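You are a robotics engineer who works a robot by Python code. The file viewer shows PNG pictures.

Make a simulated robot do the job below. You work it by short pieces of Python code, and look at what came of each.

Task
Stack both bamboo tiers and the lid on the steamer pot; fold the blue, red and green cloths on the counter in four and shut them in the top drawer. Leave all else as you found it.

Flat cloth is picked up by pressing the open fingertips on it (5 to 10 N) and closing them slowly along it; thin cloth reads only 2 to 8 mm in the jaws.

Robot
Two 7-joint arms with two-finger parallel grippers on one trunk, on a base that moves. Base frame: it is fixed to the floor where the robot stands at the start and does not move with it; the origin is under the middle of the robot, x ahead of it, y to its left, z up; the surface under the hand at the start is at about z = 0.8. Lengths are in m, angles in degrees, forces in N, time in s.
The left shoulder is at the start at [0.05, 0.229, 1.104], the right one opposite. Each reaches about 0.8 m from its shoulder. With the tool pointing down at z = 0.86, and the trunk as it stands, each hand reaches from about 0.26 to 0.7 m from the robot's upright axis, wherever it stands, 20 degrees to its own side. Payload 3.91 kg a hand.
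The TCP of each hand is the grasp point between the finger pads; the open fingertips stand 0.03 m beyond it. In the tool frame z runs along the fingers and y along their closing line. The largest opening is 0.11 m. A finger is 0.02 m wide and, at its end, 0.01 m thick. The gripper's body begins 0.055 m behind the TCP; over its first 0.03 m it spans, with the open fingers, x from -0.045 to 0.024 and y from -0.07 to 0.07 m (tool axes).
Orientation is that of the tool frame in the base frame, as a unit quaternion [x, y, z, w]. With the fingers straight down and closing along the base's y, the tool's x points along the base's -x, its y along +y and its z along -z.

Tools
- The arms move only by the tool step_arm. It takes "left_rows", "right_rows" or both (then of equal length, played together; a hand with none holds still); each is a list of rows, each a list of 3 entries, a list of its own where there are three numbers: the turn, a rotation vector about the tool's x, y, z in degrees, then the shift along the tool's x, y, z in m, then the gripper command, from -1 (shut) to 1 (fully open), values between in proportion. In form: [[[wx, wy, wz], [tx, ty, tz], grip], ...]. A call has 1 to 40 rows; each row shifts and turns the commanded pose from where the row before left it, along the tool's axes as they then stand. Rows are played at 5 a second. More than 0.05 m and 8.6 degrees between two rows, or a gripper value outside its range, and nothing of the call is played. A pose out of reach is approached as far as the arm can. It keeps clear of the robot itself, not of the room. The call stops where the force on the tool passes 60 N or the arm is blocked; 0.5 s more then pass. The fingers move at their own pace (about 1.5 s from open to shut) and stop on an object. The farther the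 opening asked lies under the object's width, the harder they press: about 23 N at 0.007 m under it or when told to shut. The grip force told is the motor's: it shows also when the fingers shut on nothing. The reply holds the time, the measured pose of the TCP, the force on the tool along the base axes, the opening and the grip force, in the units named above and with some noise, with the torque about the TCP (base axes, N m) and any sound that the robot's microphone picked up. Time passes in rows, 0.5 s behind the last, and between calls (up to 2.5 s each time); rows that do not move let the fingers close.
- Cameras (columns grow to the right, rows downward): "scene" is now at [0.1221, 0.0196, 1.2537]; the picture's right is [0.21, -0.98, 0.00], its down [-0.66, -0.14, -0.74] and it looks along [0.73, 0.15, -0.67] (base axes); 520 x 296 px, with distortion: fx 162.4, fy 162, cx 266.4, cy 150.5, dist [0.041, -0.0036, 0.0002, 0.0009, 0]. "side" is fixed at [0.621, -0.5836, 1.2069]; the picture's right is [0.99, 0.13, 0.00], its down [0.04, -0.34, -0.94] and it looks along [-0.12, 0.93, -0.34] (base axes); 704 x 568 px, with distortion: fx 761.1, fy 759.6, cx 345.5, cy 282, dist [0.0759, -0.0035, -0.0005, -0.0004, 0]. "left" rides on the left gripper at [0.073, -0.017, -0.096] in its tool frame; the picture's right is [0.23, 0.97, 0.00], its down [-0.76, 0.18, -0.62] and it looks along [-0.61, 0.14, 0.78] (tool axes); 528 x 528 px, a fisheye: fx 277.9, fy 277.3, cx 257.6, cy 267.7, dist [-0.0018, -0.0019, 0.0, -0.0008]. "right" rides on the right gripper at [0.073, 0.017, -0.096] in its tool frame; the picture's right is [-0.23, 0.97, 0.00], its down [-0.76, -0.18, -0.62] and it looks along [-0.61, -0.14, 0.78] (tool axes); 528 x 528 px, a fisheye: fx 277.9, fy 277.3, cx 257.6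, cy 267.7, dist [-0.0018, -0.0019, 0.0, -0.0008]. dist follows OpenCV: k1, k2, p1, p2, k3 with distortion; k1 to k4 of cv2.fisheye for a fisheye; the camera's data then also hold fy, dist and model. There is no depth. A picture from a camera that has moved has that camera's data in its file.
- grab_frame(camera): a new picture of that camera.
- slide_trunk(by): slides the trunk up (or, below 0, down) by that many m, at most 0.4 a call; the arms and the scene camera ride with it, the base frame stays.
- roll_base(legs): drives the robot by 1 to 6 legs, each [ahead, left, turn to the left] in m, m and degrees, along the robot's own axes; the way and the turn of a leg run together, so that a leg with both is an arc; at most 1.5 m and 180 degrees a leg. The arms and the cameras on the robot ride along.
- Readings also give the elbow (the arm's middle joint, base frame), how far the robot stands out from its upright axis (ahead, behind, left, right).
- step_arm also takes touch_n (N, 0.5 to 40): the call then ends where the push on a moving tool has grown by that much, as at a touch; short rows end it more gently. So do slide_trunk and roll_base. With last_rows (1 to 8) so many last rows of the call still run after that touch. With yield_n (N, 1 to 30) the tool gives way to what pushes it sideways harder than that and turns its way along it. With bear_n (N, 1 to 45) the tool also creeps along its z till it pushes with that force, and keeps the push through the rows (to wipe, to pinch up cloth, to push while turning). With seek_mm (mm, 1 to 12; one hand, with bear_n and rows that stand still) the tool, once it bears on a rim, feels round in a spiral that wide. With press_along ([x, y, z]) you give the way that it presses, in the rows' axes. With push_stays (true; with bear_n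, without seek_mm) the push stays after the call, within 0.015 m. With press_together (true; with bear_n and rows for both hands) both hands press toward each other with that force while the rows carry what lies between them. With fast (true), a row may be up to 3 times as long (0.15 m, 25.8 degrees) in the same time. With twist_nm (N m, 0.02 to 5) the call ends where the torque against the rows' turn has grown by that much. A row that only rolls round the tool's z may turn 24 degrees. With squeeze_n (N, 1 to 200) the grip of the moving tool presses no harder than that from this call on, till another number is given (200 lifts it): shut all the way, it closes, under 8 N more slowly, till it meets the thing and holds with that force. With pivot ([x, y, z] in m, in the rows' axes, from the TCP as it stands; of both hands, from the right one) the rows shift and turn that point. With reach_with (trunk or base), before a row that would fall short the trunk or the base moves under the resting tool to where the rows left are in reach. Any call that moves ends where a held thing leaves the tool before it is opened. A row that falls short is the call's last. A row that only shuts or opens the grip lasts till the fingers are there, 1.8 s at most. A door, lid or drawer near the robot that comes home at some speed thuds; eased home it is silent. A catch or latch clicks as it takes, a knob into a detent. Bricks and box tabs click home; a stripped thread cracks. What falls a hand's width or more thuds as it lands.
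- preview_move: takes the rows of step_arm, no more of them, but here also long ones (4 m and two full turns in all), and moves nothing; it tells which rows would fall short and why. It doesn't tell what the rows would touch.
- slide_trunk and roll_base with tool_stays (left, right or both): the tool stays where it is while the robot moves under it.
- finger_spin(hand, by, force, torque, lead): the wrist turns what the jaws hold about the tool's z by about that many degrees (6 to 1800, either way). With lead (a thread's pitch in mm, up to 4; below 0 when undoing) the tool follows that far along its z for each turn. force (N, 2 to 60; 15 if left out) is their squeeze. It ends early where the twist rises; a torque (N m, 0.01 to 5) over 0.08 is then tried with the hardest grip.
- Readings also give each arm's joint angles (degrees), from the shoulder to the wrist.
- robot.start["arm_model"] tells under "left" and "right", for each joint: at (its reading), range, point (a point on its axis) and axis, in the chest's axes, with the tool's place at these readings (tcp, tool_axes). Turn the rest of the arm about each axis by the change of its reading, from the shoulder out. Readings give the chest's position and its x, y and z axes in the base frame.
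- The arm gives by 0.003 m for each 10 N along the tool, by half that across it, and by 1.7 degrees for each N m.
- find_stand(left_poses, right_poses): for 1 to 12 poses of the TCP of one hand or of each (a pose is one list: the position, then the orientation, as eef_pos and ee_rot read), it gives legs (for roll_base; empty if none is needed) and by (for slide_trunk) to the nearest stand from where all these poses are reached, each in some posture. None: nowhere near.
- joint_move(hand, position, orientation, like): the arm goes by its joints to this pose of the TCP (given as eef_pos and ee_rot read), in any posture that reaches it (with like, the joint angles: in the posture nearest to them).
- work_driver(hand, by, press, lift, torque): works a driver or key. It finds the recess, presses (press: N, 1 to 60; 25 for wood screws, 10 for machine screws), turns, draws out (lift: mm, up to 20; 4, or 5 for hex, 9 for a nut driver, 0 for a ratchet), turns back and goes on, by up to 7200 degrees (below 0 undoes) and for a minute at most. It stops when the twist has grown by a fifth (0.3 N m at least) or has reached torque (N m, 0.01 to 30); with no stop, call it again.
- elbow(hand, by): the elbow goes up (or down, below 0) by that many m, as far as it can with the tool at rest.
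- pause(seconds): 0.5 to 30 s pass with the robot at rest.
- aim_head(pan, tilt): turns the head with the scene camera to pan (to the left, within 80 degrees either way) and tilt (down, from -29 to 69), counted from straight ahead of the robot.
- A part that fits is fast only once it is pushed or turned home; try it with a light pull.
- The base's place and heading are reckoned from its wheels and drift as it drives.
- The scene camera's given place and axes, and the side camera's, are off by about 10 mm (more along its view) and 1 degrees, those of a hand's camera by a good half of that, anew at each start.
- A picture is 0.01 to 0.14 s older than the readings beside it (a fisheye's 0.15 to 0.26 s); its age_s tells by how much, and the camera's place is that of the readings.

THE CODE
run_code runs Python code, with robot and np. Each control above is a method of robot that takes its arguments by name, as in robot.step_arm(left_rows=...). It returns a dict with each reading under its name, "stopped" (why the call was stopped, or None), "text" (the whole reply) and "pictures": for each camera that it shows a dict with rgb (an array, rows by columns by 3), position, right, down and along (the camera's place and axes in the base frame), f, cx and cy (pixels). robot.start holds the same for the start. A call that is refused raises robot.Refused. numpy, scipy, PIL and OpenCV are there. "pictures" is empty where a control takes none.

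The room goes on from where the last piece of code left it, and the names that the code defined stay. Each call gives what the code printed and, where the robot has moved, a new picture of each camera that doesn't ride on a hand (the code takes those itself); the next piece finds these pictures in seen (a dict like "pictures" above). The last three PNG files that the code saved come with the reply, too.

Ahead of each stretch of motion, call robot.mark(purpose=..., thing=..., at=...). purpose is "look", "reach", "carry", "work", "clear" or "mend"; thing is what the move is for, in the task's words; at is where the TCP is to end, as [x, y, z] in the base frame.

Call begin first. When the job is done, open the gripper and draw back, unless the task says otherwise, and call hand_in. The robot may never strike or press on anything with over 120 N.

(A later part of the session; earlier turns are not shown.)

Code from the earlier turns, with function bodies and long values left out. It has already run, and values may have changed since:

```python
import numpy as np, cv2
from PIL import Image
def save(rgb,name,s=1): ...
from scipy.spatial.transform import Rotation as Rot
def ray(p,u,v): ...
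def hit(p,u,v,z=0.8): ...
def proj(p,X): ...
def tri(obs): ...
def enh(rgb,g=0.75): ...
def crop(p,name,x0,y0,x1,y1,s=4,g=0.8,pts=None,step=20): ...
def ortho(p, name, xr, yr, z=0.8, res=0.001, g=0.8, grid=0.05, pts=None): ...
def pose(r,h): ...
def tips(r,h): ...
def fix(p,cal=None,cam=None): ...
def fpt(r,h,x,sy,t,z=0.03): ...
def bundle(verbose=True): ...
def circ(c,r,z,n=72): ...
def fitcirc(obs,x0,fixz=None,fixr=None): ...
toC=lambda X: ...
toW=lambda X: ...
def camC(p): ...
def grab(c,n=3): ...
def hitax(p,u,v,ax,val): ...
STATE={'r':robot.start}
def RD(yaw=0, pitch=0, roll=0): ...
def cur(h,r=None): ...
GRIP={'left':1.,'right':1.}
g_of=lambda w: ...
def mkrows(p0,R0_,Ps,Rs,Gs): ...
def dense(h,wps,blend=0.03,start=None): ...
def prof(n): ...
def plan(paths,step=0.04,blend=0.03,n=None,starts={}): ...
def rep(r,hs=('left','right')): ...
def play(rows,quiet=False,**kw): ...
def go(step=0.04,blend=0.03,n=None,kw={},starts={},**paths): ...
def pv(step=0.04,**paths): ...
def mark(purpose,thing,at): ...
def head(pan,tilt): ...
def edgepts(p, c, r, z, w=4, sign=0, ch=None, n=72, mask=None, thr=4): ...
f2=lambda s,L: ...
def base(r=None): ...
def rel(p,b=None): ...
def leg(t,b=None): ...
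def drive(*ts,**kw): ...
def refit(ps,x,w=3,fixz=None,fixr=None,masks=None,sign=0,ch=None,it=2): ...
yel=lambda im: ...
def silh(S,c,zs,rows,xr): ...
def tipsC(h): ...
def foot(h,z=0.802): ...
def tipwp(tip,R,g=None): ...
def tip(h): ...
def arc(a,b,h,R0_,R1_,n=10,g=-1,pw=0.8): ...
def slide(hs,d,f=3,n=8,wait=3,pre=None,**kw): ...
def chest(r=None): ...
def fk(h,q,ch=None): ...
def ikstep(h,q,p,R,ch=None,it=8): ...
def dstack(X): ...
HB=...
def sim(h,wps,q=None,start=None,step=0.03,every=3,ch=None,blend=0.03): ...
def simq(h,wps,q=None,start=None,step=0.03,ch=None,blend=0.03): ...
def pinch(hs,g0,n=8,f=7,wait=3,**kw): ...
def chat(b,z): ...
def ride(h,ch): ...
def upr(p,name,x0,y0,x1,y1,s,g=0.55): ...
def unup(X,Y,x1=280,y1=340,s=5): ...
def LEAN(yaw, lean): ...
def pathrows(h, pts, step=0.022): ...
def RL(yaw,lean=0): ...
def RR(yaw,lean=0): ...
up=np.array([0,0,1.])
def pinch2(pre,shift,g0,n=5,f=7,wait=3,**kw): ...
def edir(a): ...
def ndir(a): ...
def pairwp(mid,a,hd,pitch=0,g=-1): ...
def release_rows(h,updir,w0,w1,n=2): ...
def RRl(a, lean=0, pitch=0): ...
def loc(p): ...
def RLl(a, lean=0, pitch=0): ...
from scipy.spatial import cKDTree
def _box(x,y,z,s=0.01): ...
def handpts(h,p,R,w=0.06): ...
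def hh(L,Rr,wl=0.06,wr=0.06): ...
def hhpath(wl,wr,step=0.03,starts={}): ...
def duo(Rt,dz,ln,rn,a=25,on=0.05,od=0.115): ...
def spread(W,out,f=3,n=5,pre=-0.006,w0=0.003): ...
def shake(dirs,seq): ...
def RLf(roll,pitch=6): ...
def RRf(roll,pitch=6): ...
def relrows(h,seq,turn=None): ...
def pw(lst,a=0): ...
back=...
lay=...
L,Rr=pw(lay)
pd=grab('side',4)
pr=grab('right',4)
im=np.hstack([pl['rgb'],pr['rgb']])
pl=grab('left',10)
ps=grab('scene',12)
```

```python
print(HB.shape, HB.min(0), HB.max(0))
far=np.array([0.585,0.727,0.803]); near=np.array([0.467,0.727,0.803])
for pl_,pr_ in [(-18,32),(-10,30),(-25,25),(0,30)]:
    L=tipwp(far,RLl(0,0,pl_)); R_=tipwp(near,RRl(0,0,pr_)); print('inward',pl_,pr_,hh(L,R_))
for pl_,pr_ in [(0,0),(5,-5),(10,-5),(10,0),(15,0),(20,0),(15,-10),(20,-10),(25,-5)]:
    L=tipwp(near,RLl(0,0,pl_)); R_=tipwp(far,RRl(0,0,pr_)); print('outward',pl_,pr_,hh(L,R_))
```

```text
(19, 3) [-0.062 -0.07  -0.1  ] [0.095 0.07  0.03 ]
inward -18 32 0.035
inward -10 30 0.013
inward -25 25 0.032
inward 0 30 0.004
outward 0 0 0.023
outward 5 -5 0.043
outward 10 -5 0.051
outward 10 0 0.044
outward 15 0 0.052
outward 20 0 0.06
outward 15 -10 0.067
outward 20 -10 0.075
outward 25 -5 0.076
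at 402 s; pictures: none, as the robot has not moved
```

```python
def sim2(wl,wr,step=0.03,every=2,st=None,blend=0.03):
    st=st or {h:(np.array(STATE['r'][h+'_joint angles'],float),)+tuple(cur(h)) for h in ('left','right')}
    st={h:list(v) for h,v in st.items()}
    paths={h:w for h,w in (('left',wl),('right',wr)) if w}
    rows=plan(paths,step,blend,starts={h:(st[h][1],st[h][2]) for h in paths}); n=len(next(iter(rows.values()))); mn=np.full(5,9.)
    for i in range(n):
        pts={};es=[];ds=[]
        for h in st:
            q,p,R=st[h]
            if h in rows:
                w,t,g=rows[h][i]; p=p+R@np.array(t); R=R@Rot.from_rotvec(np.radians(w)).as_matrix()
            q,e=ikstep(h,q,p,R,None); x,Q,P,A=fk(h,q,None); st[h]=[q,p,R]; es.append(e)
            pts[h]=np.vstack([np.linspace(P[3],P[5],14),np.linspace(P[5],p-0.17*R[:,2],4)])
            ds.append(min(dstack(np.linspace(P[3],P[5],12)).min()-0.055,dstack(P[3])[0]-0.07,dstack(p+HB@R.T).min()))
        aa=cKDTree(pts['left']).query(pts['right'])[0].min()-0.11
        ah=min(cKDTree(pts[a]).query(handpts(b,st[b][1],st[b][2]))[0].min()-0.055 for a,b in (('left','right'),('right','left')))
        h2=hh(st['left'][1:],st['right'][1:]); mn=np.minimum(mn,[aa,ah,h2,min(ds),-max(es)])
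        if every and (i%every==every-1 or i==n-1): print(i+1,'L',np.round(st['left'][1],3),np.round(st['left'][0]).astype(int),'R',np.round(st['right'][1],3),np.round(st['right'][0]).astype(int),'aa %.3f ah %.3f hh %.3f stack %.3f err %.3f'%(aa,ah,h2,min(ds),max(es)))
    print('min arm-arm %.3f arm-hand %.3f hand-hand %.3f stack %.3f err %.3f'%tuple(mn*[1,1,1,1,-1])); return st
def owp(mid,a=0,hd=0.054,lean=0,pL=15,pR=0,g=-1):
    mid=np.array(mid,float)
    return tipwp(mid-hd*ndir(a),RLl(a,lean,pL),g), tipwp(mid+hd*ndir(a),RRl(a,lean,pR),g)
g62=g_of(0.062)
wl=[tipwp((0.612,0.923,0.826),RD(90,-15),g_of(0.025)),tipwp((0.59,0.915,0.875),RD(75,-5),g_of(0.04)),tipwp((0.48,0.83,0.885),RD(20,12),g62),owp((0.526,0.727,0.85),g=g62)[0],owp((0.526,0.727,0.817),g=g62)[0]]
wr=[tipwp((0.612,0.537,0.826),RD(-90,-15),g_of(0.025)),tipwp((0.605,0.555,0.875),RD(-105,-5),g_of(0.04)),tipwp((0.59,0.65,0.885),RD(-160,0),g62),owp((0.526,0.727,0.85),g=g62)[1],owp((0.526,0.727,0.817),g=g62)[1]]
st=sim2(wl,wr,step=0.04)
seq=[owp((0.526,0.727,1.01)),owp((0.515,0.52,1.015))]
st=sim2([s[0] for s in seq],[s[1] for s in seq],st=st)
seq=[owp((0.515,0.55,0.975),lean=-2),owp((0.515,0.60,0.935),lean=-5),owp((0.515,0.66,0.865),lean=-9),owp((0.515,0.70,0.817),lean=-12),owp((0.515,0.735,0.83),lean=-4)]
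st=sim2([s[0] for s in seq],[s[1] for s in seq],st=st)
```

```text
2 L [0.613 0.922 0.858] [  60   35  -61   60   69 -101  109] R [0.614 0.539 0.857] [ 76  10 -94  53 -87  87 -47] aa 0.273 ah 0.232 hh 0.183 stack 0.065 err 0.000
4 L [0.598 0.917 0.894] [  59   43  -59   78   69 -100  107] R [0.61  0.551 0.893] [ 80  15 -94  66 -90  84 -27] aa 0.256 ah 0.209 hh 0.162 stack 0.087 err 0.000
6 L [0.573 0.901 0.906] [ 57  47 -59  91  69 -98 103] R [0.605 0.57  0.907] [ 82  14 -94  70 -92  83 -10] aa 0.220 ah 0.177 hh 0.153 stack 0.103 err 0.000
8 L [0.545 0.881 0.909] [ 55  51 -60 103  67 -96  98] R [0.601 0.593 0.909] [ 82  11 -94  70 -93  83   6] aa 0.182 ah 0.159 hh 0.133 stack 0.112 err 0.000
10 L [0.517 0.861 0.911] [ 53  53 -62 113  64 -93  93] R [0.596 0.615 0.911] [ 82   8 -94  70 -94  83  22] aa 0.152 ah 0.139 hh 0.111 stack 0.113 err 0.000
12 L [0.489 0.841 0.913] [ 52  56 -64 122  60 -91  87] R [0.592 0.638 0.914] [ 82   5 -94  69 -95  83  37] aa 0.132 ah 0.119 hh 0.092 stack 0.117 err 0.000
14 L [0.471 0.799 0.904] [ 52  51 -68 127  54 -92  83] R [0.587 0.674 0.904] [ 81  -1 -95  63 -96  82  51] aa 0.088 ah 0.061 hh 0.014 stack 0.115 err 0.000
16 L [0.465 0.736 0.877] [ 52  39 -76 123  45 -93  78] R [0.581 0.72  0.877] [ 78 -11 -96  51 -98  80  63] aa 0.041 ah 0.048 hh 0.041 stack 0.120 err 0.000
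18 L [0.464 0.727 0.846] [ 50  37 -79 120  41 -90  78] R [0.58  0.727 0.847] [ 74 -14 -97  46 -99  77  62] aa 0.032 ah 0.039 hh 0.042 stack 0.117 err 0.000
min arm-arm 0.032 arm-hand 0.039 hand-hand 0.014 stack 0.055 err 0.000
2 L [0.464 0.727 0.875] [ 52  38 -77 123  45 -93  78] R [0.58  0.727 0.876] [ 77 -12 -96  49 -98  80  63] aa 0.034 ah 0.041 hh 0.042 stack 0.123 err 0.000
4 L [0.464 0.727 0.932] [  58   37  -72  127   53 -101   80] R [0.58  0.727 0.933] [ 83 -11 -92  54 -95  85  65] aa 0.035 ah 0.042 hh 0.042 stack 0.142 err 0.000
6 L [0.464 0.727 0.989] [  63   36  -66  129   62 -107   81] R [0.58  0.727 0.99 ] [ 88 -10 -89  56 -92  90  66] aa 0.034 ah 0.035 hh 0.042 stack 0.167 err 0.000
8 L [0.464 0.716 1.035] [  69   31  -62  127   69 -113   84] R [0.579 0.716 1.036] [ 93  -8 -86  59 -90  94  67] aa 0.034 ah 0.029 hh 0.042 stack 0.185 err 0.000
10 L [0.461 0.663 1.041] [  72   21  -66  122   68 -114   90] R [0.577 0.663 1.042] [ 93   3 -86  71 -89  95  69] aa 0.036 ah 0.031 hh 0.042 stack 0.170 err 0.000
12 L [0.458 0.606 1.042] [  74   10  -69  115   66 -115   93] R [0.574 0.606 1.043] [ 92  13 -85  81 -89  96  68] aa 0.036 ah 0.030 hh 0.042 stack 0.164 err 0.000
14 L [0.455 0.549 1.043] [  76    0  -71  106   65 -114   95] R [0.571 0.549 1.044] [ 92  23 -85  89 -88  96  66] aa 0.033 ah 0.026 hh 0.042 stack 0.149 err 0.000
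16 L [0.453 0.52  1.044] [  77   -5  -72  100   64 -113   95] R [0.569 0.52  1.045] [ 92  28 -85  92 -88  96  64] aa 0.031 ah 0.023 hh 0.042 stack 0.123 err 0.000
min arm-arm 0.031 arm-hand 0.023 hand-hand 0.042 stack 0.119 err 0.000
2 L [0.453 0.538 1.021] [  74    0  -74  105   62 -111   95] R [0.569 0.538 1.022] [ 90  25 -86  91 -90  95  66] aa 0.033 ah 0.028 hh 0.041 stack 0.131 err 0.000
4 L [0.453 0.58  0.982] [  69   10  -76  114   58 -105   93] R [0.569 0.58  0.983] [ 88  16 -90  85 -94  93  69] aa 0.037 ah 0.035 hh 0.040 stack 0.133 err 0.000
6 L [0.453 0.622 0.942] [ 63  21 -78 120  54 -98  90] R [0.569 0.622 0.943] [ 85   7 -93  77 -97  91  70] aa 0.039 ah 0.040 hh 0.039 stack 0.126 err 0.000
8 L [0.453 0.66  0.899] [ 58  31 -80 123  49 -89  85] R [0.569 0.66  0.9  ] [ 81  -2 -96  65 -99  89  69] aa 0.038 ah 0.042 hh 0.039 stack 0.116 err 0.000
10 L [0.453 0.698 0.858] [ 53  40 -82 123  45 -78  80] R [0.569 0.698 0.859] [  76  -14  -99   49 -101   87   65] aa 0.034 ah 0.041 hh 0.038 stack 0.123 err 0.000
12 L [0.453 0.73  0.856] [ 54  43 -83 124  45 -82  80] R [0.569 0.73  0.857] [  75  -17  -97   44 -101   83   63] aa 0.033 ah 0.040 hh 0.040 stack 0.132 err 0.000
13 L [0.453 0.737 0.859] [ 54  43 -83 125  45 -84  80] R [0.569 0.737 0.86 ] [  75  -17  -96   44 -100   82   63] aa 0.033 ah 0.040 hh 0.040 stack 0.132 err 0.000
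min arm-arm 0.032 arm-hand 0.024 hand-hand 0.038 stack 0.115 err 0.000
at 402 s; pictures: none, as the robot has not moved
```

```python
rows={};starts={}
for h in ('left','right'):
    rr,sh=release_rows(h,up,0.003,0.025); rows[h]=rr; p,R=cur(h); starts[h]=(p+sh,R); GRIP[h]=g_of(0.025)
wl=[tipwp((0.612,0.923,0.824),RD(90,-15),g_of(0.025)),tipwp((0.605,0.915,0.865),RD(82,-6),g_of(0.035)),tipwp((0.54,0.885,0.90),RD(55,10),g_of(0.05))]
wr=[tipwp((0.612,0.537,0.824),RD(-90,-15),g_of(0.025)),tipwp((0.612,0.545,0.865),RD(-98,-6),g_of(0.035)),tipwp((0.60,0.575,0.90),RD(-125,0),g_of(0.05))]
r2=plan({'left':wl,'right':wr},0.03,0.02,starts=starts)
for h in rows: rows[h]=rows[h]+r2[h]
mark('clear','red cloth',wl[-1][0])
play(rows)
ps=grab('scene',8); pl=grab('left',6); pr=grab('right',6)
im=np.hstack([pl['rgb'],pr['rgb']]); Image.fromarray(im.astype(np.uint8)).resize((1584,792)).save('a.png')
A=ortho(pl,'b.png',(0.40,0.68),(0.72,1.0),0.803,0.0003); B=ortho(pr,'c.png',(0.40,0.68),(0.46,0.74),0.803,0.0003)
```

```text
left p [0.5351 0.8857 0.93  ] yaw 54.4 z [ 0.172 -0.001 -0.985] F [ 0.1 -0.2  0.2] T [ 0.03  0.01 -0.01] gap 0.0496 gf 0.0 elb [0.29 1.1  1.09] q [52.8, 57.1, -57.7, 112.1, 64.8, -90.3, 102.6]
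right p [0.6006 0.5749 0.9298] yaw -124.9 z [ 0.001 -0.004 -1.   ] F [0.4 0.1 0.1] T [-0.03  0.06  0.01] gap 0.0511 gf 0.1 elb [0.44 0.32 1.16] q [84.8, 15.4, -95.1, 76.5, -93.6, 82.8, 6.6]
t 405.6 stopped None base [0.089 0.611] 0.4 chest z 1.189
  >> left joints allow a turn about the tool's z of: [280.0, -70.0] | right joints allow a turn about the tool's z of: [160.0, -170.0] | stops so far: 1
at 406 s; pictures: scene, side, a.png, b.png, c.png
```

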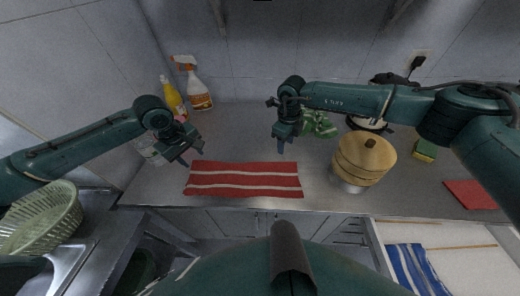

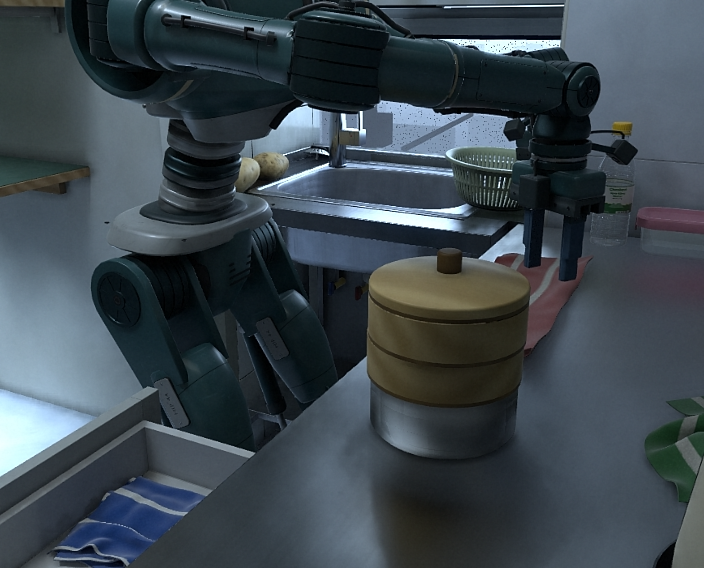

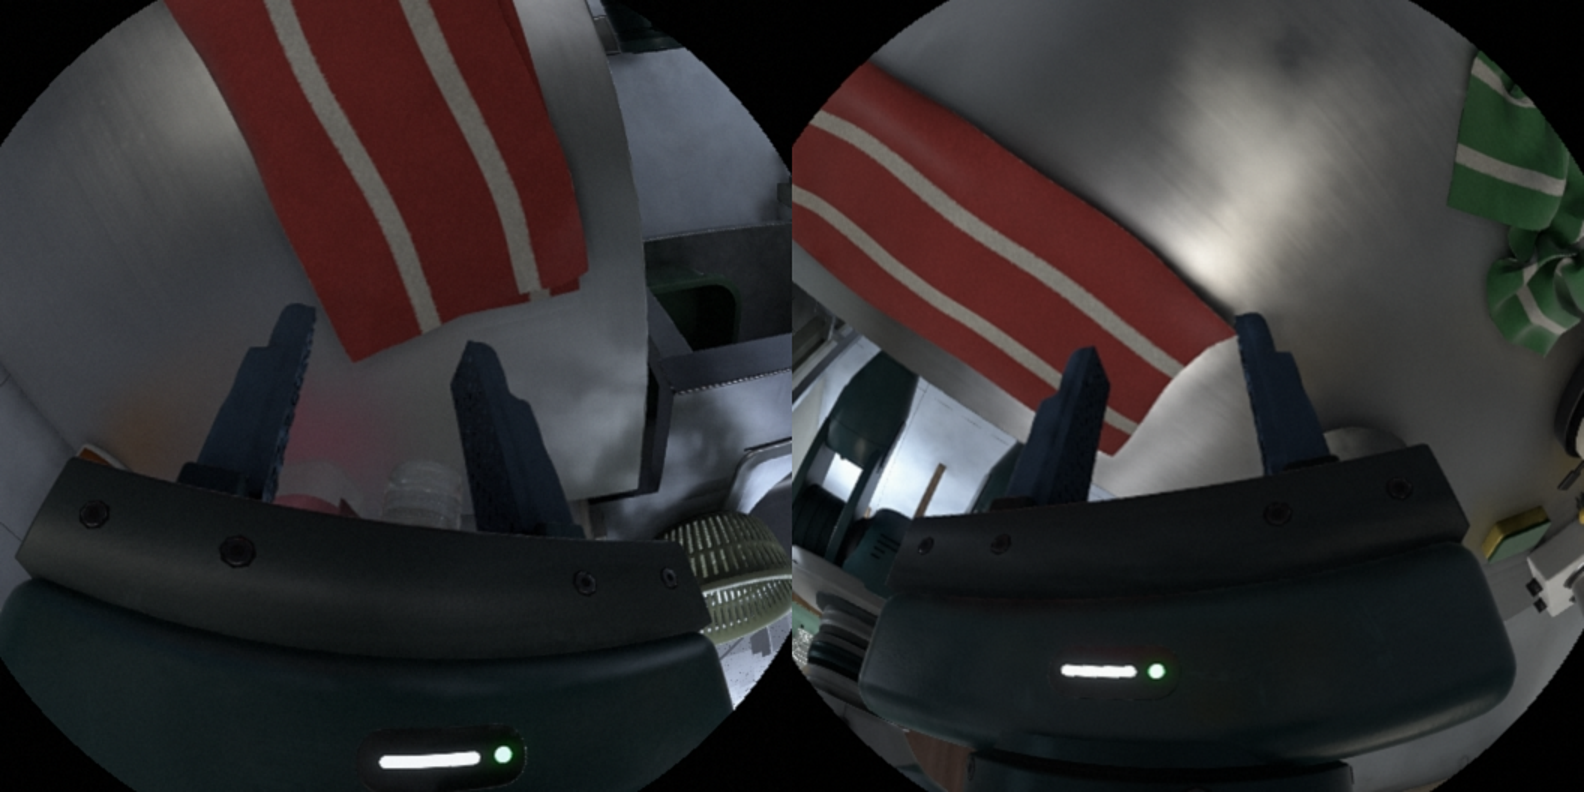

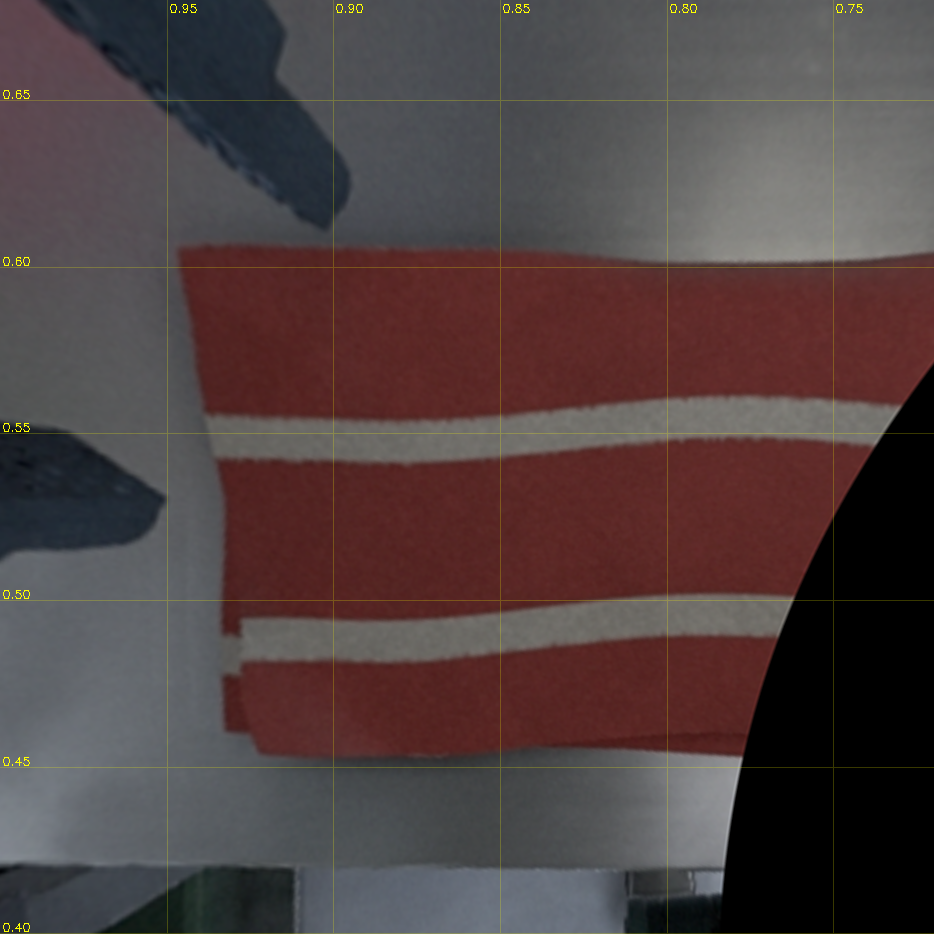

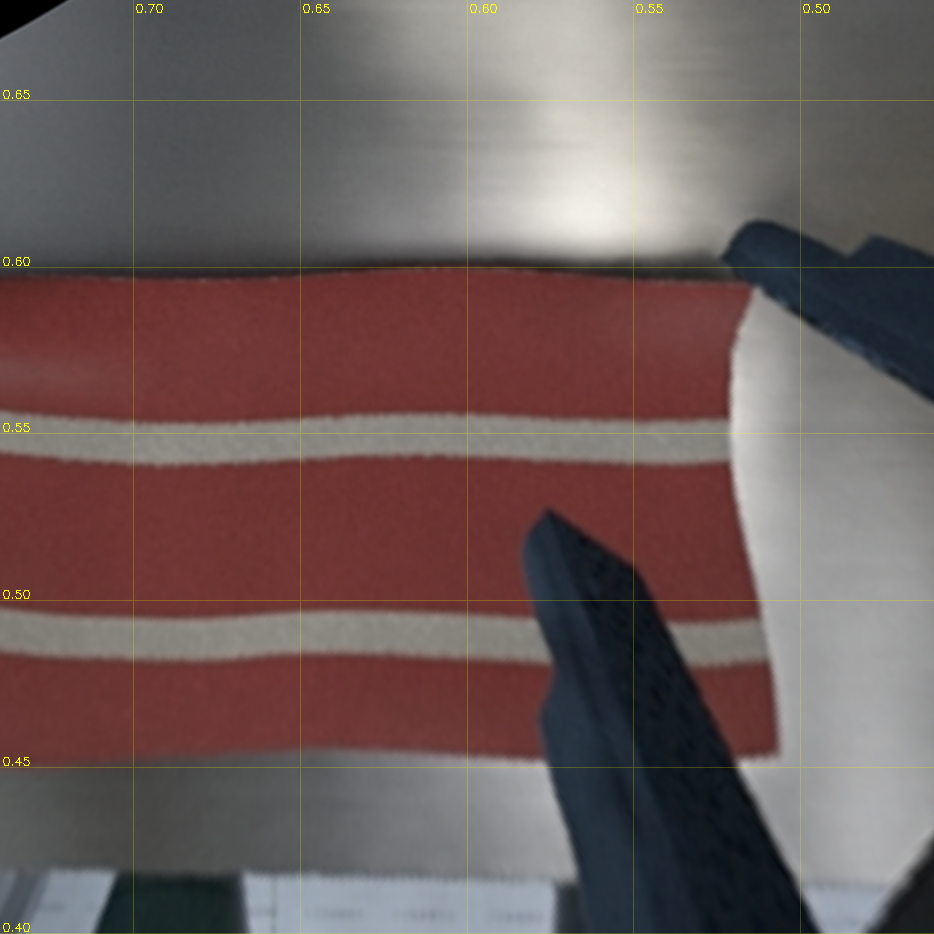

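```python
TL=np.array([0.480,0.720,0.0]); TR=np.array([0.584,0.726,0.0])
RL_=RLl(0,0,19); RR_=RRl(0,0,-2)
wl=[tipwp((0.475,0.83,0.895),RLl(12,0,19),g62),tipwp(TL+[-0.008,0.015,0.858],RL_,g62),tipwp(TL+[0,0,0.82],RL_,g62)]
wr=[tipwp((0.598,0.63,0.895),RRl(15,0,-2),g62),tipwp(TR+[0.004,-0.015,0.858],RR_,g62),tipwp(TR+[0,0,0.818],RR_,g62)]
st=sim2(wl,wr,step=0.025,every=1)
pv(left=wl,right=wr)
```

```text
1 L [0.533 0.884 0.93 ] [ 53  57 -58 113  64 -90 102] R [0.601 0.577 0.93 ] [ 85  15 -95  76 -94  83   8] aa 0.211 ah 0.186 hh 0.159 stack 0.109 err 0.000
2 L [0.528 0.88  0.929] [ 53  57 -59 114  64 -90 101] R [0.6   0.58  0.929] [ 85  14 -95  76 -94  83  11] aa 0.204 ah 0.187 hh 0.158 stack 0.109 err 0.000
3 L [0.521 0.874 0.929] [ 53  57 -60 117  62 -91  99] R [0.6   0.586 0.929] [ 85  13 -95  75 -93  83  15] aa 0.195 ah 0.180 hh 0.157 stack 0.111 err 0.000
4 L [0.515 0.869 0.928] [ 53  58 -60 119  61 -91  97] R [0.6   0.591 0.928] [ 84  12 -95  74 -93  83  19] aa 0.187 ah 0.172 hh 0.145 stack 0.113 err 0.000
5 L [0.508 0.863 0.927] [ 53  58 -62 121  59 -91  95] R [0.6   0.597 0.928] [ 84  11 -95  73 -93  84  23] aa 0.180 ah 0.165 hh 0.136 stack 0.115 err 0.000
6 L [0.501 0.857 0.927] [ 53  58 -63 123  58 -91  93] R [0.6   0.602 0.927] [ 84  10 -95  72 -93  84  27] aa 0.173 ah 0.161 hh 0.131 stack 0.119 err 0.000
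7 L [0.494 0.852 0.926] [ 53  57 -64 125  56 -91  91] R [0.6   0.608 0.927] [ 84   9 -95  71 -93  84  31] aa 0.168 ah 0.155 hh 0.128 stack 0.122 err 0.000
8 L [0.487 0.846 0.925] [ 53  57 -65 127  55 -92  89] R [0.599 0.613 0.926] [ 84   8 -94  70 -93  84  35] aa 0.164 ah 0.146 hh 0.122 stack 0.122 err 0.000
9 L [0.48  0.84  0.925] [ 53  57 -66 129  53 -92  86] R [0.599 0.619 0.926] [ 84   7 -94  69 -93  84  39] aa 0.161 ah 0.137 hh 0.112 stack 0.122 err 0.000
10 L [0.473 0.835 0.924] [ 53  57 -67 131  52 -92  84] R [0.599 0.625 0.925] [ 84   6 -94  68 -93  84  43] aa 0.158 ah 0.131 hh 0.100 stack 0.122 err 0.000
11 L [0.468 0.825 0.922] [ 53  56 -69 132  49 -93  83] R [0.598 0.634 0.922] [ 83   4 -94  66 -93  84  47] aa 0.150 ah 0.120 hh 0.078 stack 0.122 err 0.000
12 L [0.465 0.809 0.916] [ 53  53 -70 132  48 -93  82] R [0.597 0.649 0.916] [ 83   2 -94  63 -93  84  50] aa 0.133 ah 0.103 hh 0.053 stack 0.121 err 0.000
13 L [0.464 0.787 0.907] [ 53  49 -72 131  45 -94  81] R [0.594 0.669 0.907] [ 81  -2 -95  59 -93  83  54] aa 0.111 ah 0.085 hh 0.047 stack 0.119 err 0.000
14 L [0.463 0.764 0.898] [ 52  45 -74 129  43 -94  81] R [0.592 0.689 0.898] [ 80  -6 -95  55 -94  82  57] aa 0.092 ah 0.078 hh 0.056 stack 0.120 err 0.000
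15 L [0.463 0.744 0.887] [ 52  41 -76 127  42 -93  80] R [0.589 0.706 0.885] [ 79  -9 -96  50 -94  81  60] aa 0.073 ah 0.066 hh 0.058 stack 0.121 err 0.000
16 L [0.466 0.73  0.87 ] [ 51  39 -78 124  39 -92  79] R [0.587 0.718 0.868] [ 77 -13 -96  46 -95  80  59] aa 0.055 ah 0.057 hh 0.054 stack 0.122 err 0.000
17 L [0.469 0.723 0.856] [ 50  37 -79 122  37 -91  79] R [0.586 0.723 0.855] [ 75 -15 -97  42 -96  79  58] aa 0.045 ah 0.052 hh 0.050 stack 0.123 err 0.000
18 L [0.47  0.72  0.848] [ 50  36 -80 120  36 -90  79] R [0.585 0.726 0.848] [ 75 -16 -97  41 -96  78  58] aa 0.040 ah 0.047 hh 0.048 stack 0.124 err 0.000
min arm-arm 0.040 arm-hand 0.047 hand-hand 0.047 stack 0.109 err 0.000
12 rows: every row is in reach
at 406 s; pictures: scene, side
```

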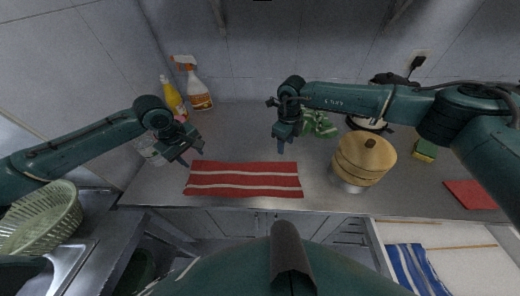

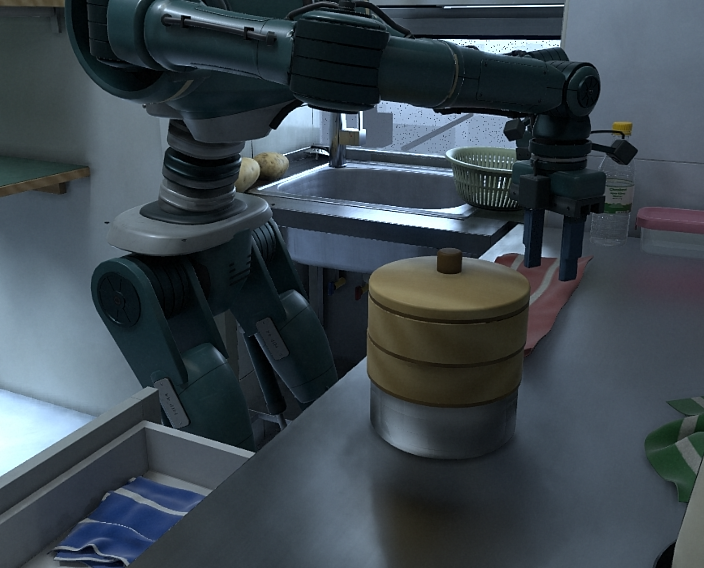

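```python
RR_=RRl(0,0,0)
wr=[tipwp((0.598,0.63,0.895),RRl(15,0,0),g62),tipwp(TR+[0.004,-0.015,0.858],RR_,g62),tipwp(TR+[0,0,0.818],RR_,g62)]
mark('reach','red cloth',wr[-1][0])
go(left=wl,right=wr,step=0.03)
ps=grab('scene',6); pl=grab('left',6); pr=grab('right',6)
im=np.hstack([pl['rgb'],pr['rgb']]); Image.fromarray(im.astype(np.uint8)).resize((1584,792)).save('a.png')
A=ortho(pl,'b.png',(0.40,0.66),(0.52,0.94),0.803,0.0004,pts=foot('left')); B=ortho(pr,'c.png',(0.40,0.66),(0.52,0.94),0.803,0.0004,pts=foot('right'))
print(foot('left'),foot('right'))
```

```text
left p [0.471  0.7193 0.8481] yaw 0.2 z [ 0.323 -0.001 -0.946] F [-0.4  0.   0.4] T [ 0.   -0.03 -0.02] gap 0.0618 gf 0.0 elb [0.34 1.01 1.02] q [50.0, 36.3, -79.9, 120.1, 36.8, -89.6, 79.6]
right p [0.584  0.7255 0.8461] yaw 179.8 z [-0.005 -0.007 -1.   ] F [0.  0.2 0.2] T [-0.04  0.01  0.02] gap 0.0622 gf 0.2 elb [0.42 0.48 1.11] q [74.4, -14.6, -97.4, 43.4, -98.1, 77.3, 60.3]
t 409.0 stopped None base [0.089 0.611] 0.4 chest z 1.1891
  >> left joints allow a turn about the tool's z of: [290.0, -140.0] | right joints allow a turn about the tool's z of: [110.0, -230.0] | stops so far: 1
[[0.49026598 0.68838862 0.802     ]
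 [0.47133933 0.68831552 0.802     ]
 [0.49029587 0.67838869 0.802     ]
 [0.47136922 0.6783156  0.802     ]
 [0.49008123 0.75018814 0.802     ]
 [0.47115458 0.75011504 0.802     ]
 [0.49005134 0.76018806 0.802     ]
 [0.47112469 0.76011497 0.802     ]] [[0.57402044 0.7564122  0.802     ]
 [0.59402006 0.75633509 0.802     ]
 [0.57405866 0.76641189 0.802     ]
 [0.59405828 0.76633478 0.802     ]
 [0.57378273 0.69421417 0.802     ]
 [0.59378235 0.69413706 0.802     ]
 [0.57374451 0.68421449 0.802     ]
 [0.59374413 0.68413738 0.802     ]]
at 409 s; pictures: scene, side, a.png, b.png, c.png
```

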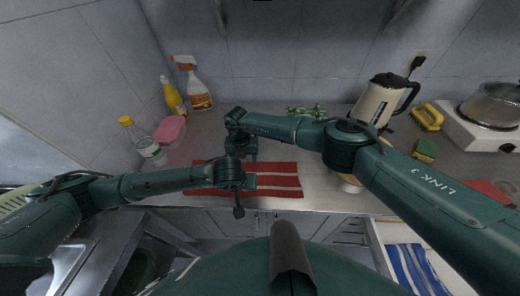

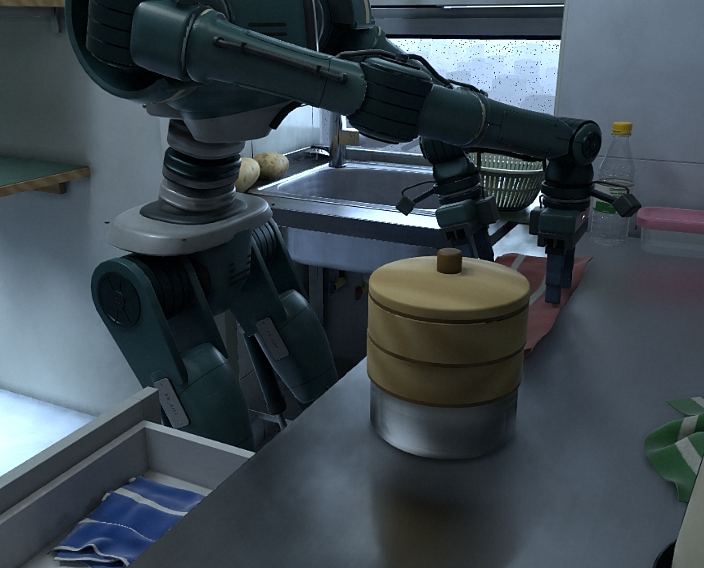

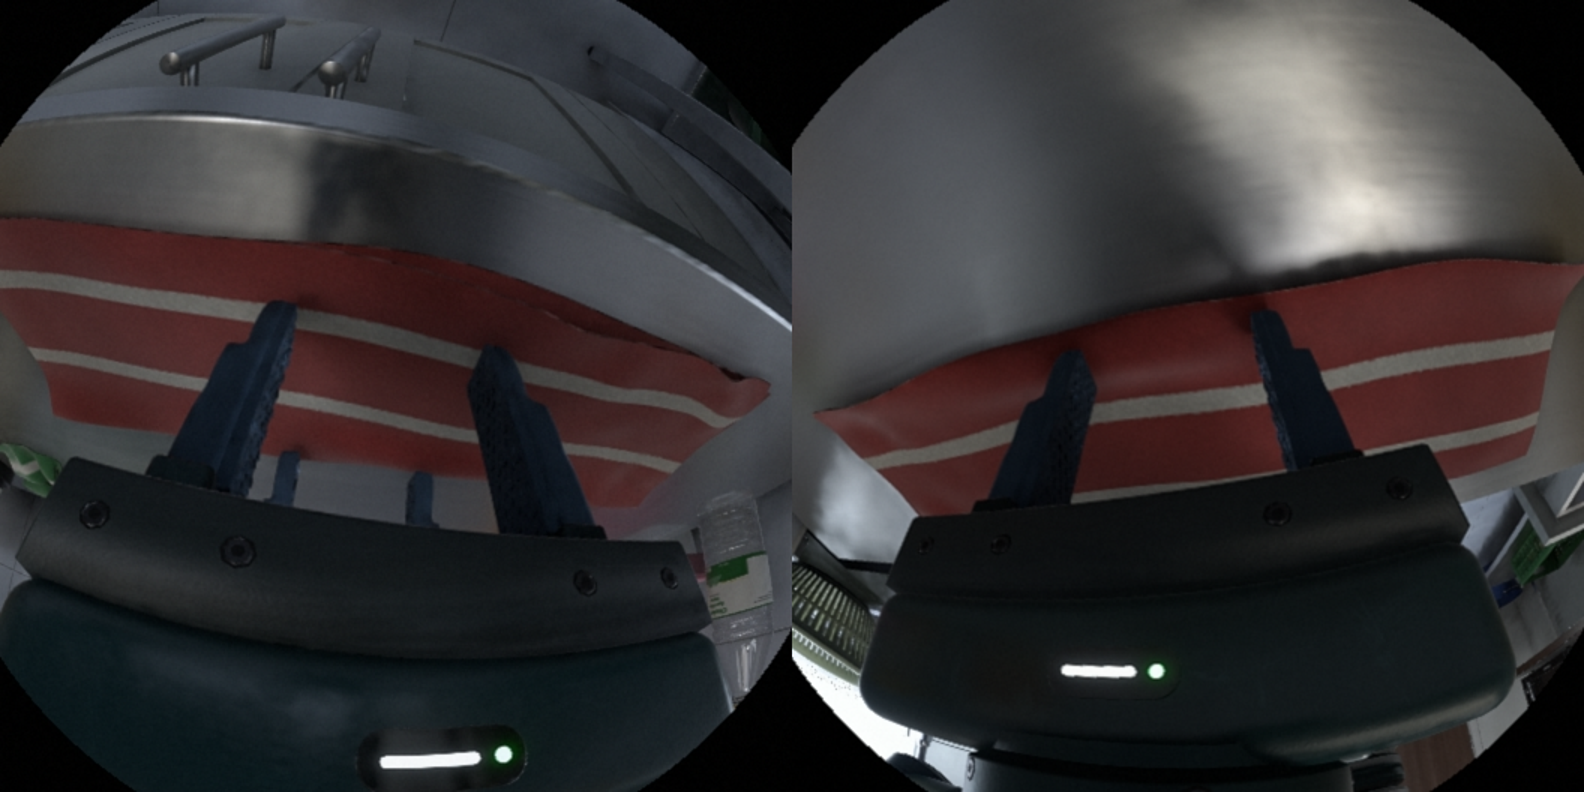

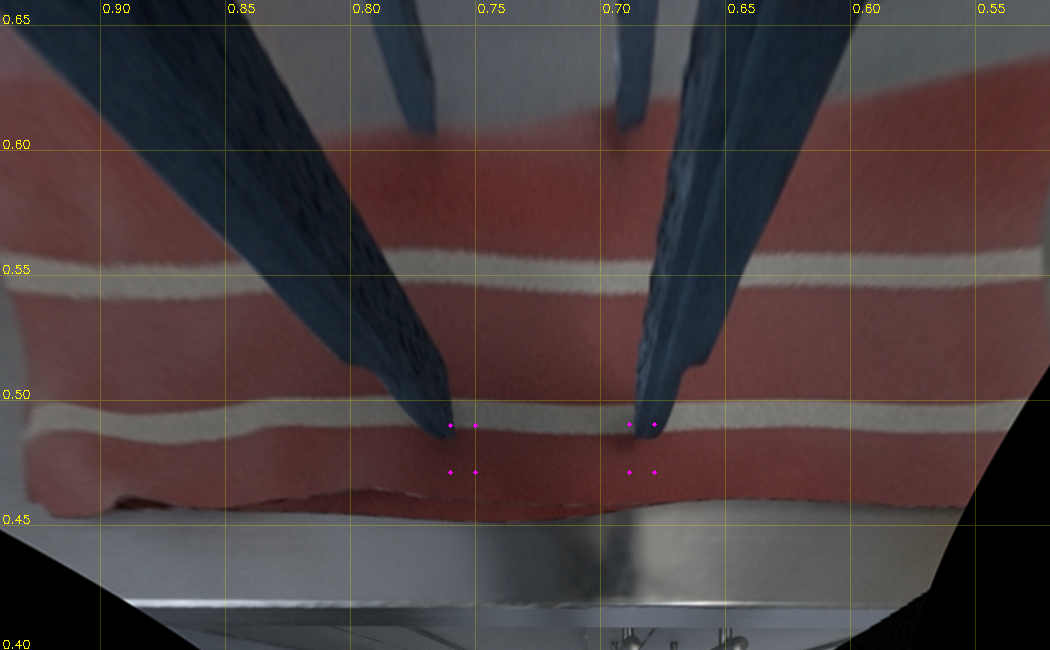

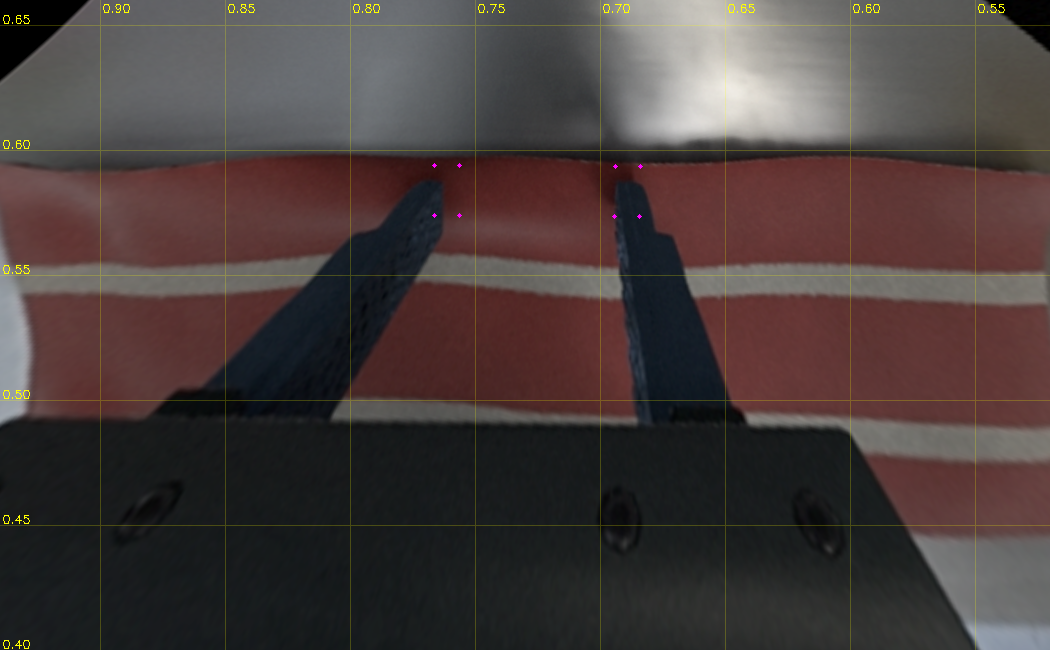

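```python
mark('work','red cloth',(0.584,0.726,0.832))
r=pinch2({'left':[-0.003,0,-0.011],'right':[0,0,-0.010]},{},0.062,n=5)
pl=grab('left',4); pr=grab('right',4)
im=np.hstack([pl['rgb'],pr['rgb']]); Image.fromarray(im.astype(np.uint8)).resize((1584,792)).save('a.png')
print(tip('left'),tip('right'))
```

```text
left p [0.4697 0.719  0.8366] yaw 0.4 z [ 0.327  0.008 -0.945] F [1.8 0.8 6.5] T [ 0.06 -0.07  0.  ] gap 0.0067 gf 7.6 elb [0.34 1.01 1.02] q [48.6, 35.8, -80.3, 118.7, 34.9, -88.7, 79.5]
right p [0.5829 0.7262 0.833 ] yaw -179.7 z [-0.006 -0.001 -1.   ] F [-2.4 -1.3  9.5] T [-0.07  0.13  0.01] gap 0.0041 gf 22.6 elb [0.42 0.49 1.1 ] q [72.8, -15.6, -97.9, 41.0, -98.5, 75.9, 58.7]
t 417.6 stopped None base [0.089 0.611] 0.4 chest z 1.1892
  >> left joints allow a turn about the tool's z of: [300.0, -140.0] | right joints allow a turn about the tool's z of: [110.0, -230.0] | stops so far: 1
[0.47954855 0.71926056 0.80825432] [0.58273679 0.72620325 0.80300054]
at 418 s; pictures: scene, side, a.png
```

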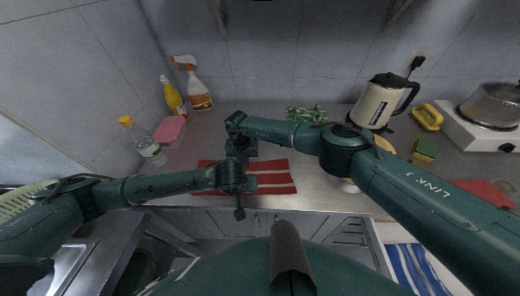

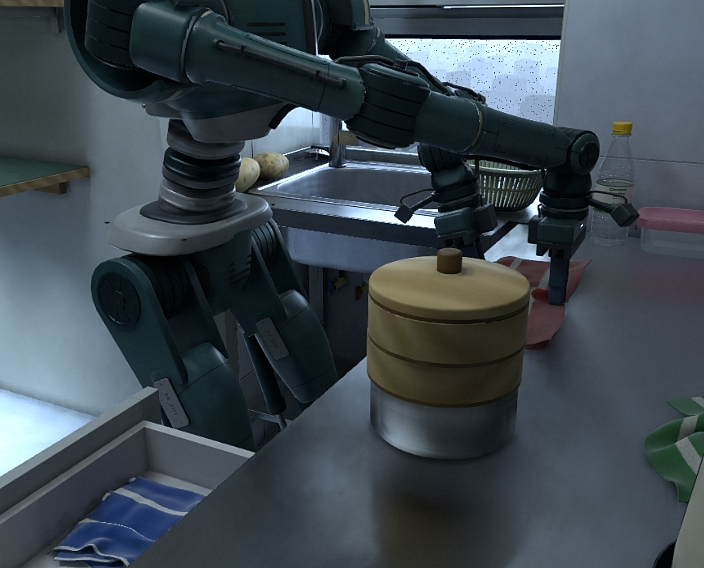

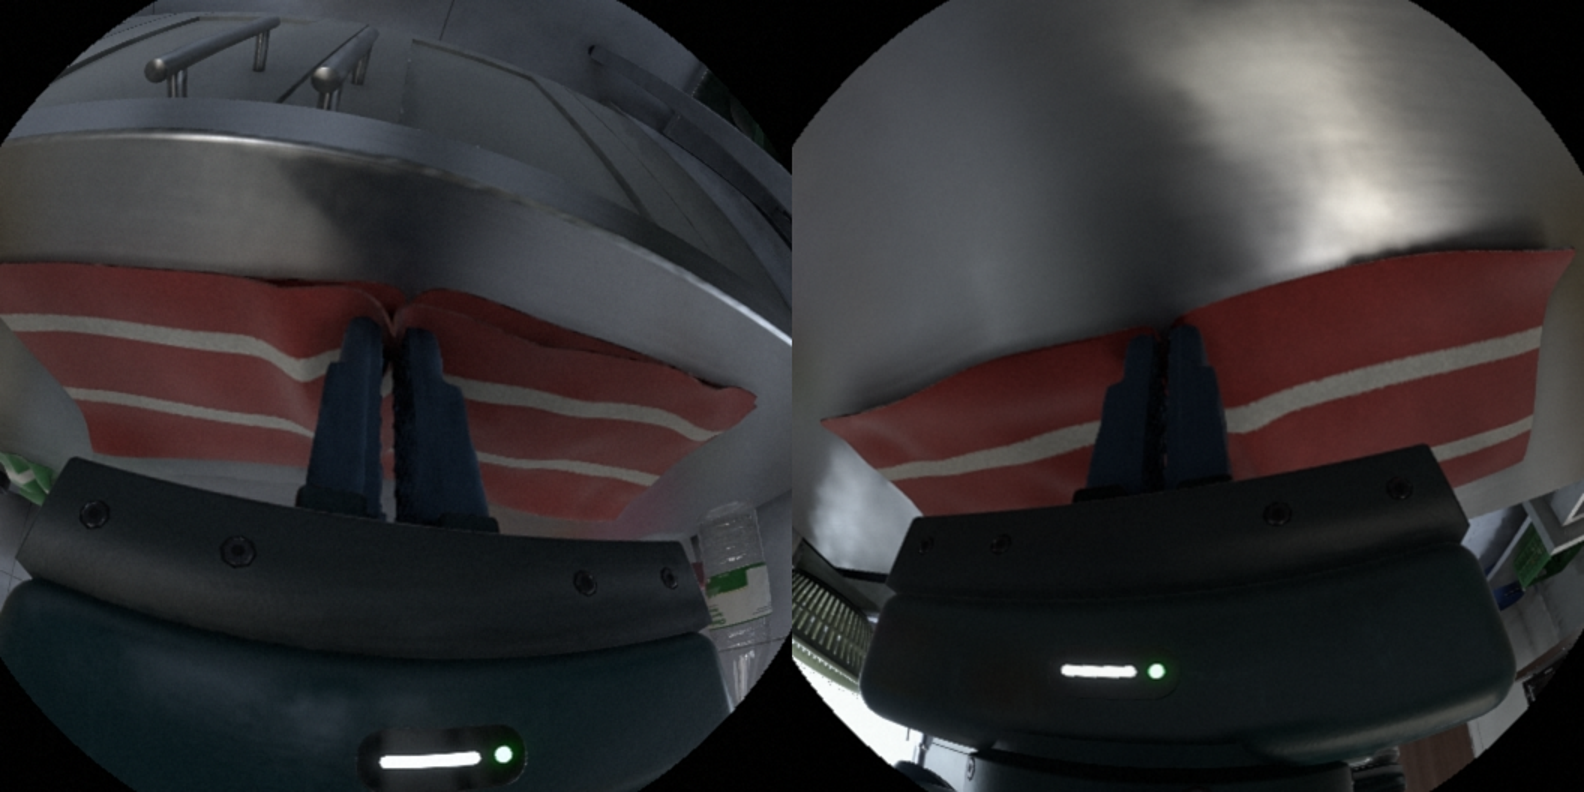

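```python
tL,tR=tip('left'),tip('right'); RL_=RLl(0,0,19); RR_=RRl(0,0,0)
wl=[tipwp((tL[0]-0.001,0.7205,0.90),RL_,-1),tipwp((tL[0]-0.002,0.7225,1.012),RL_,-1)]
wr=[tipwp((tR[0],0.7245,0.896),RR_,-1),tipwp((tR[0],0.7225,1.008),RR_,-1)]
mark('work','red cloth',wr[-1][0])
go(left=wl,right=wr,step=0.022)
ps=grab('scene',6); pd=grab('side',4); pl=grab('left',6); pr=grab('right',6)
im=np.hstack([pl['rgb'],pr['rgb']]); Image.fromarray(im.astype(np.uint8)).resize((1584,792)).save('a.png')
crop(pd,'b.png',440,100,640,340,4,g=0.6)
crop(ps,'c.png',190,110,310,220,8)
```

```text
left p [0.4691 0.7239 1.037 ] yaw -0.2 z [ 0.318 -0.007 -0.948] F [ 0.2 -0.2 -0.2] T [ 0.02 -0.02 -0.01] gap 0.0026 gf 22.8 elb [0.39 1.02 1.15] q [80.2, 37.6, -74.4, 129.5, 71.1, -101.4, 86.6]
right p [0.5835 0.7219 1.0343] yaw 179.8 z [ 0.  0. -1.] F [-0.1  0.2 -0.2] T [-0.05  0.07  0.  ] gap 0.0041 gf 23.0 elb [0.44 0.46 1.21] q [92.6, -9.5, -87.1, 55.8, -89.3, 93.5, 65.7]
t 420.5 stopped None base [0.089 0.611] 0.4 chest z 1.1917
  >> left joints allow a turn about the tool's z of: [260.0, -90.0] | right joints allow a turn about the tool's z of: [100.0, -230.0] | stops so far: 1
at 421 s; pictures: scene, side, a.png, b.png, c.png
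```

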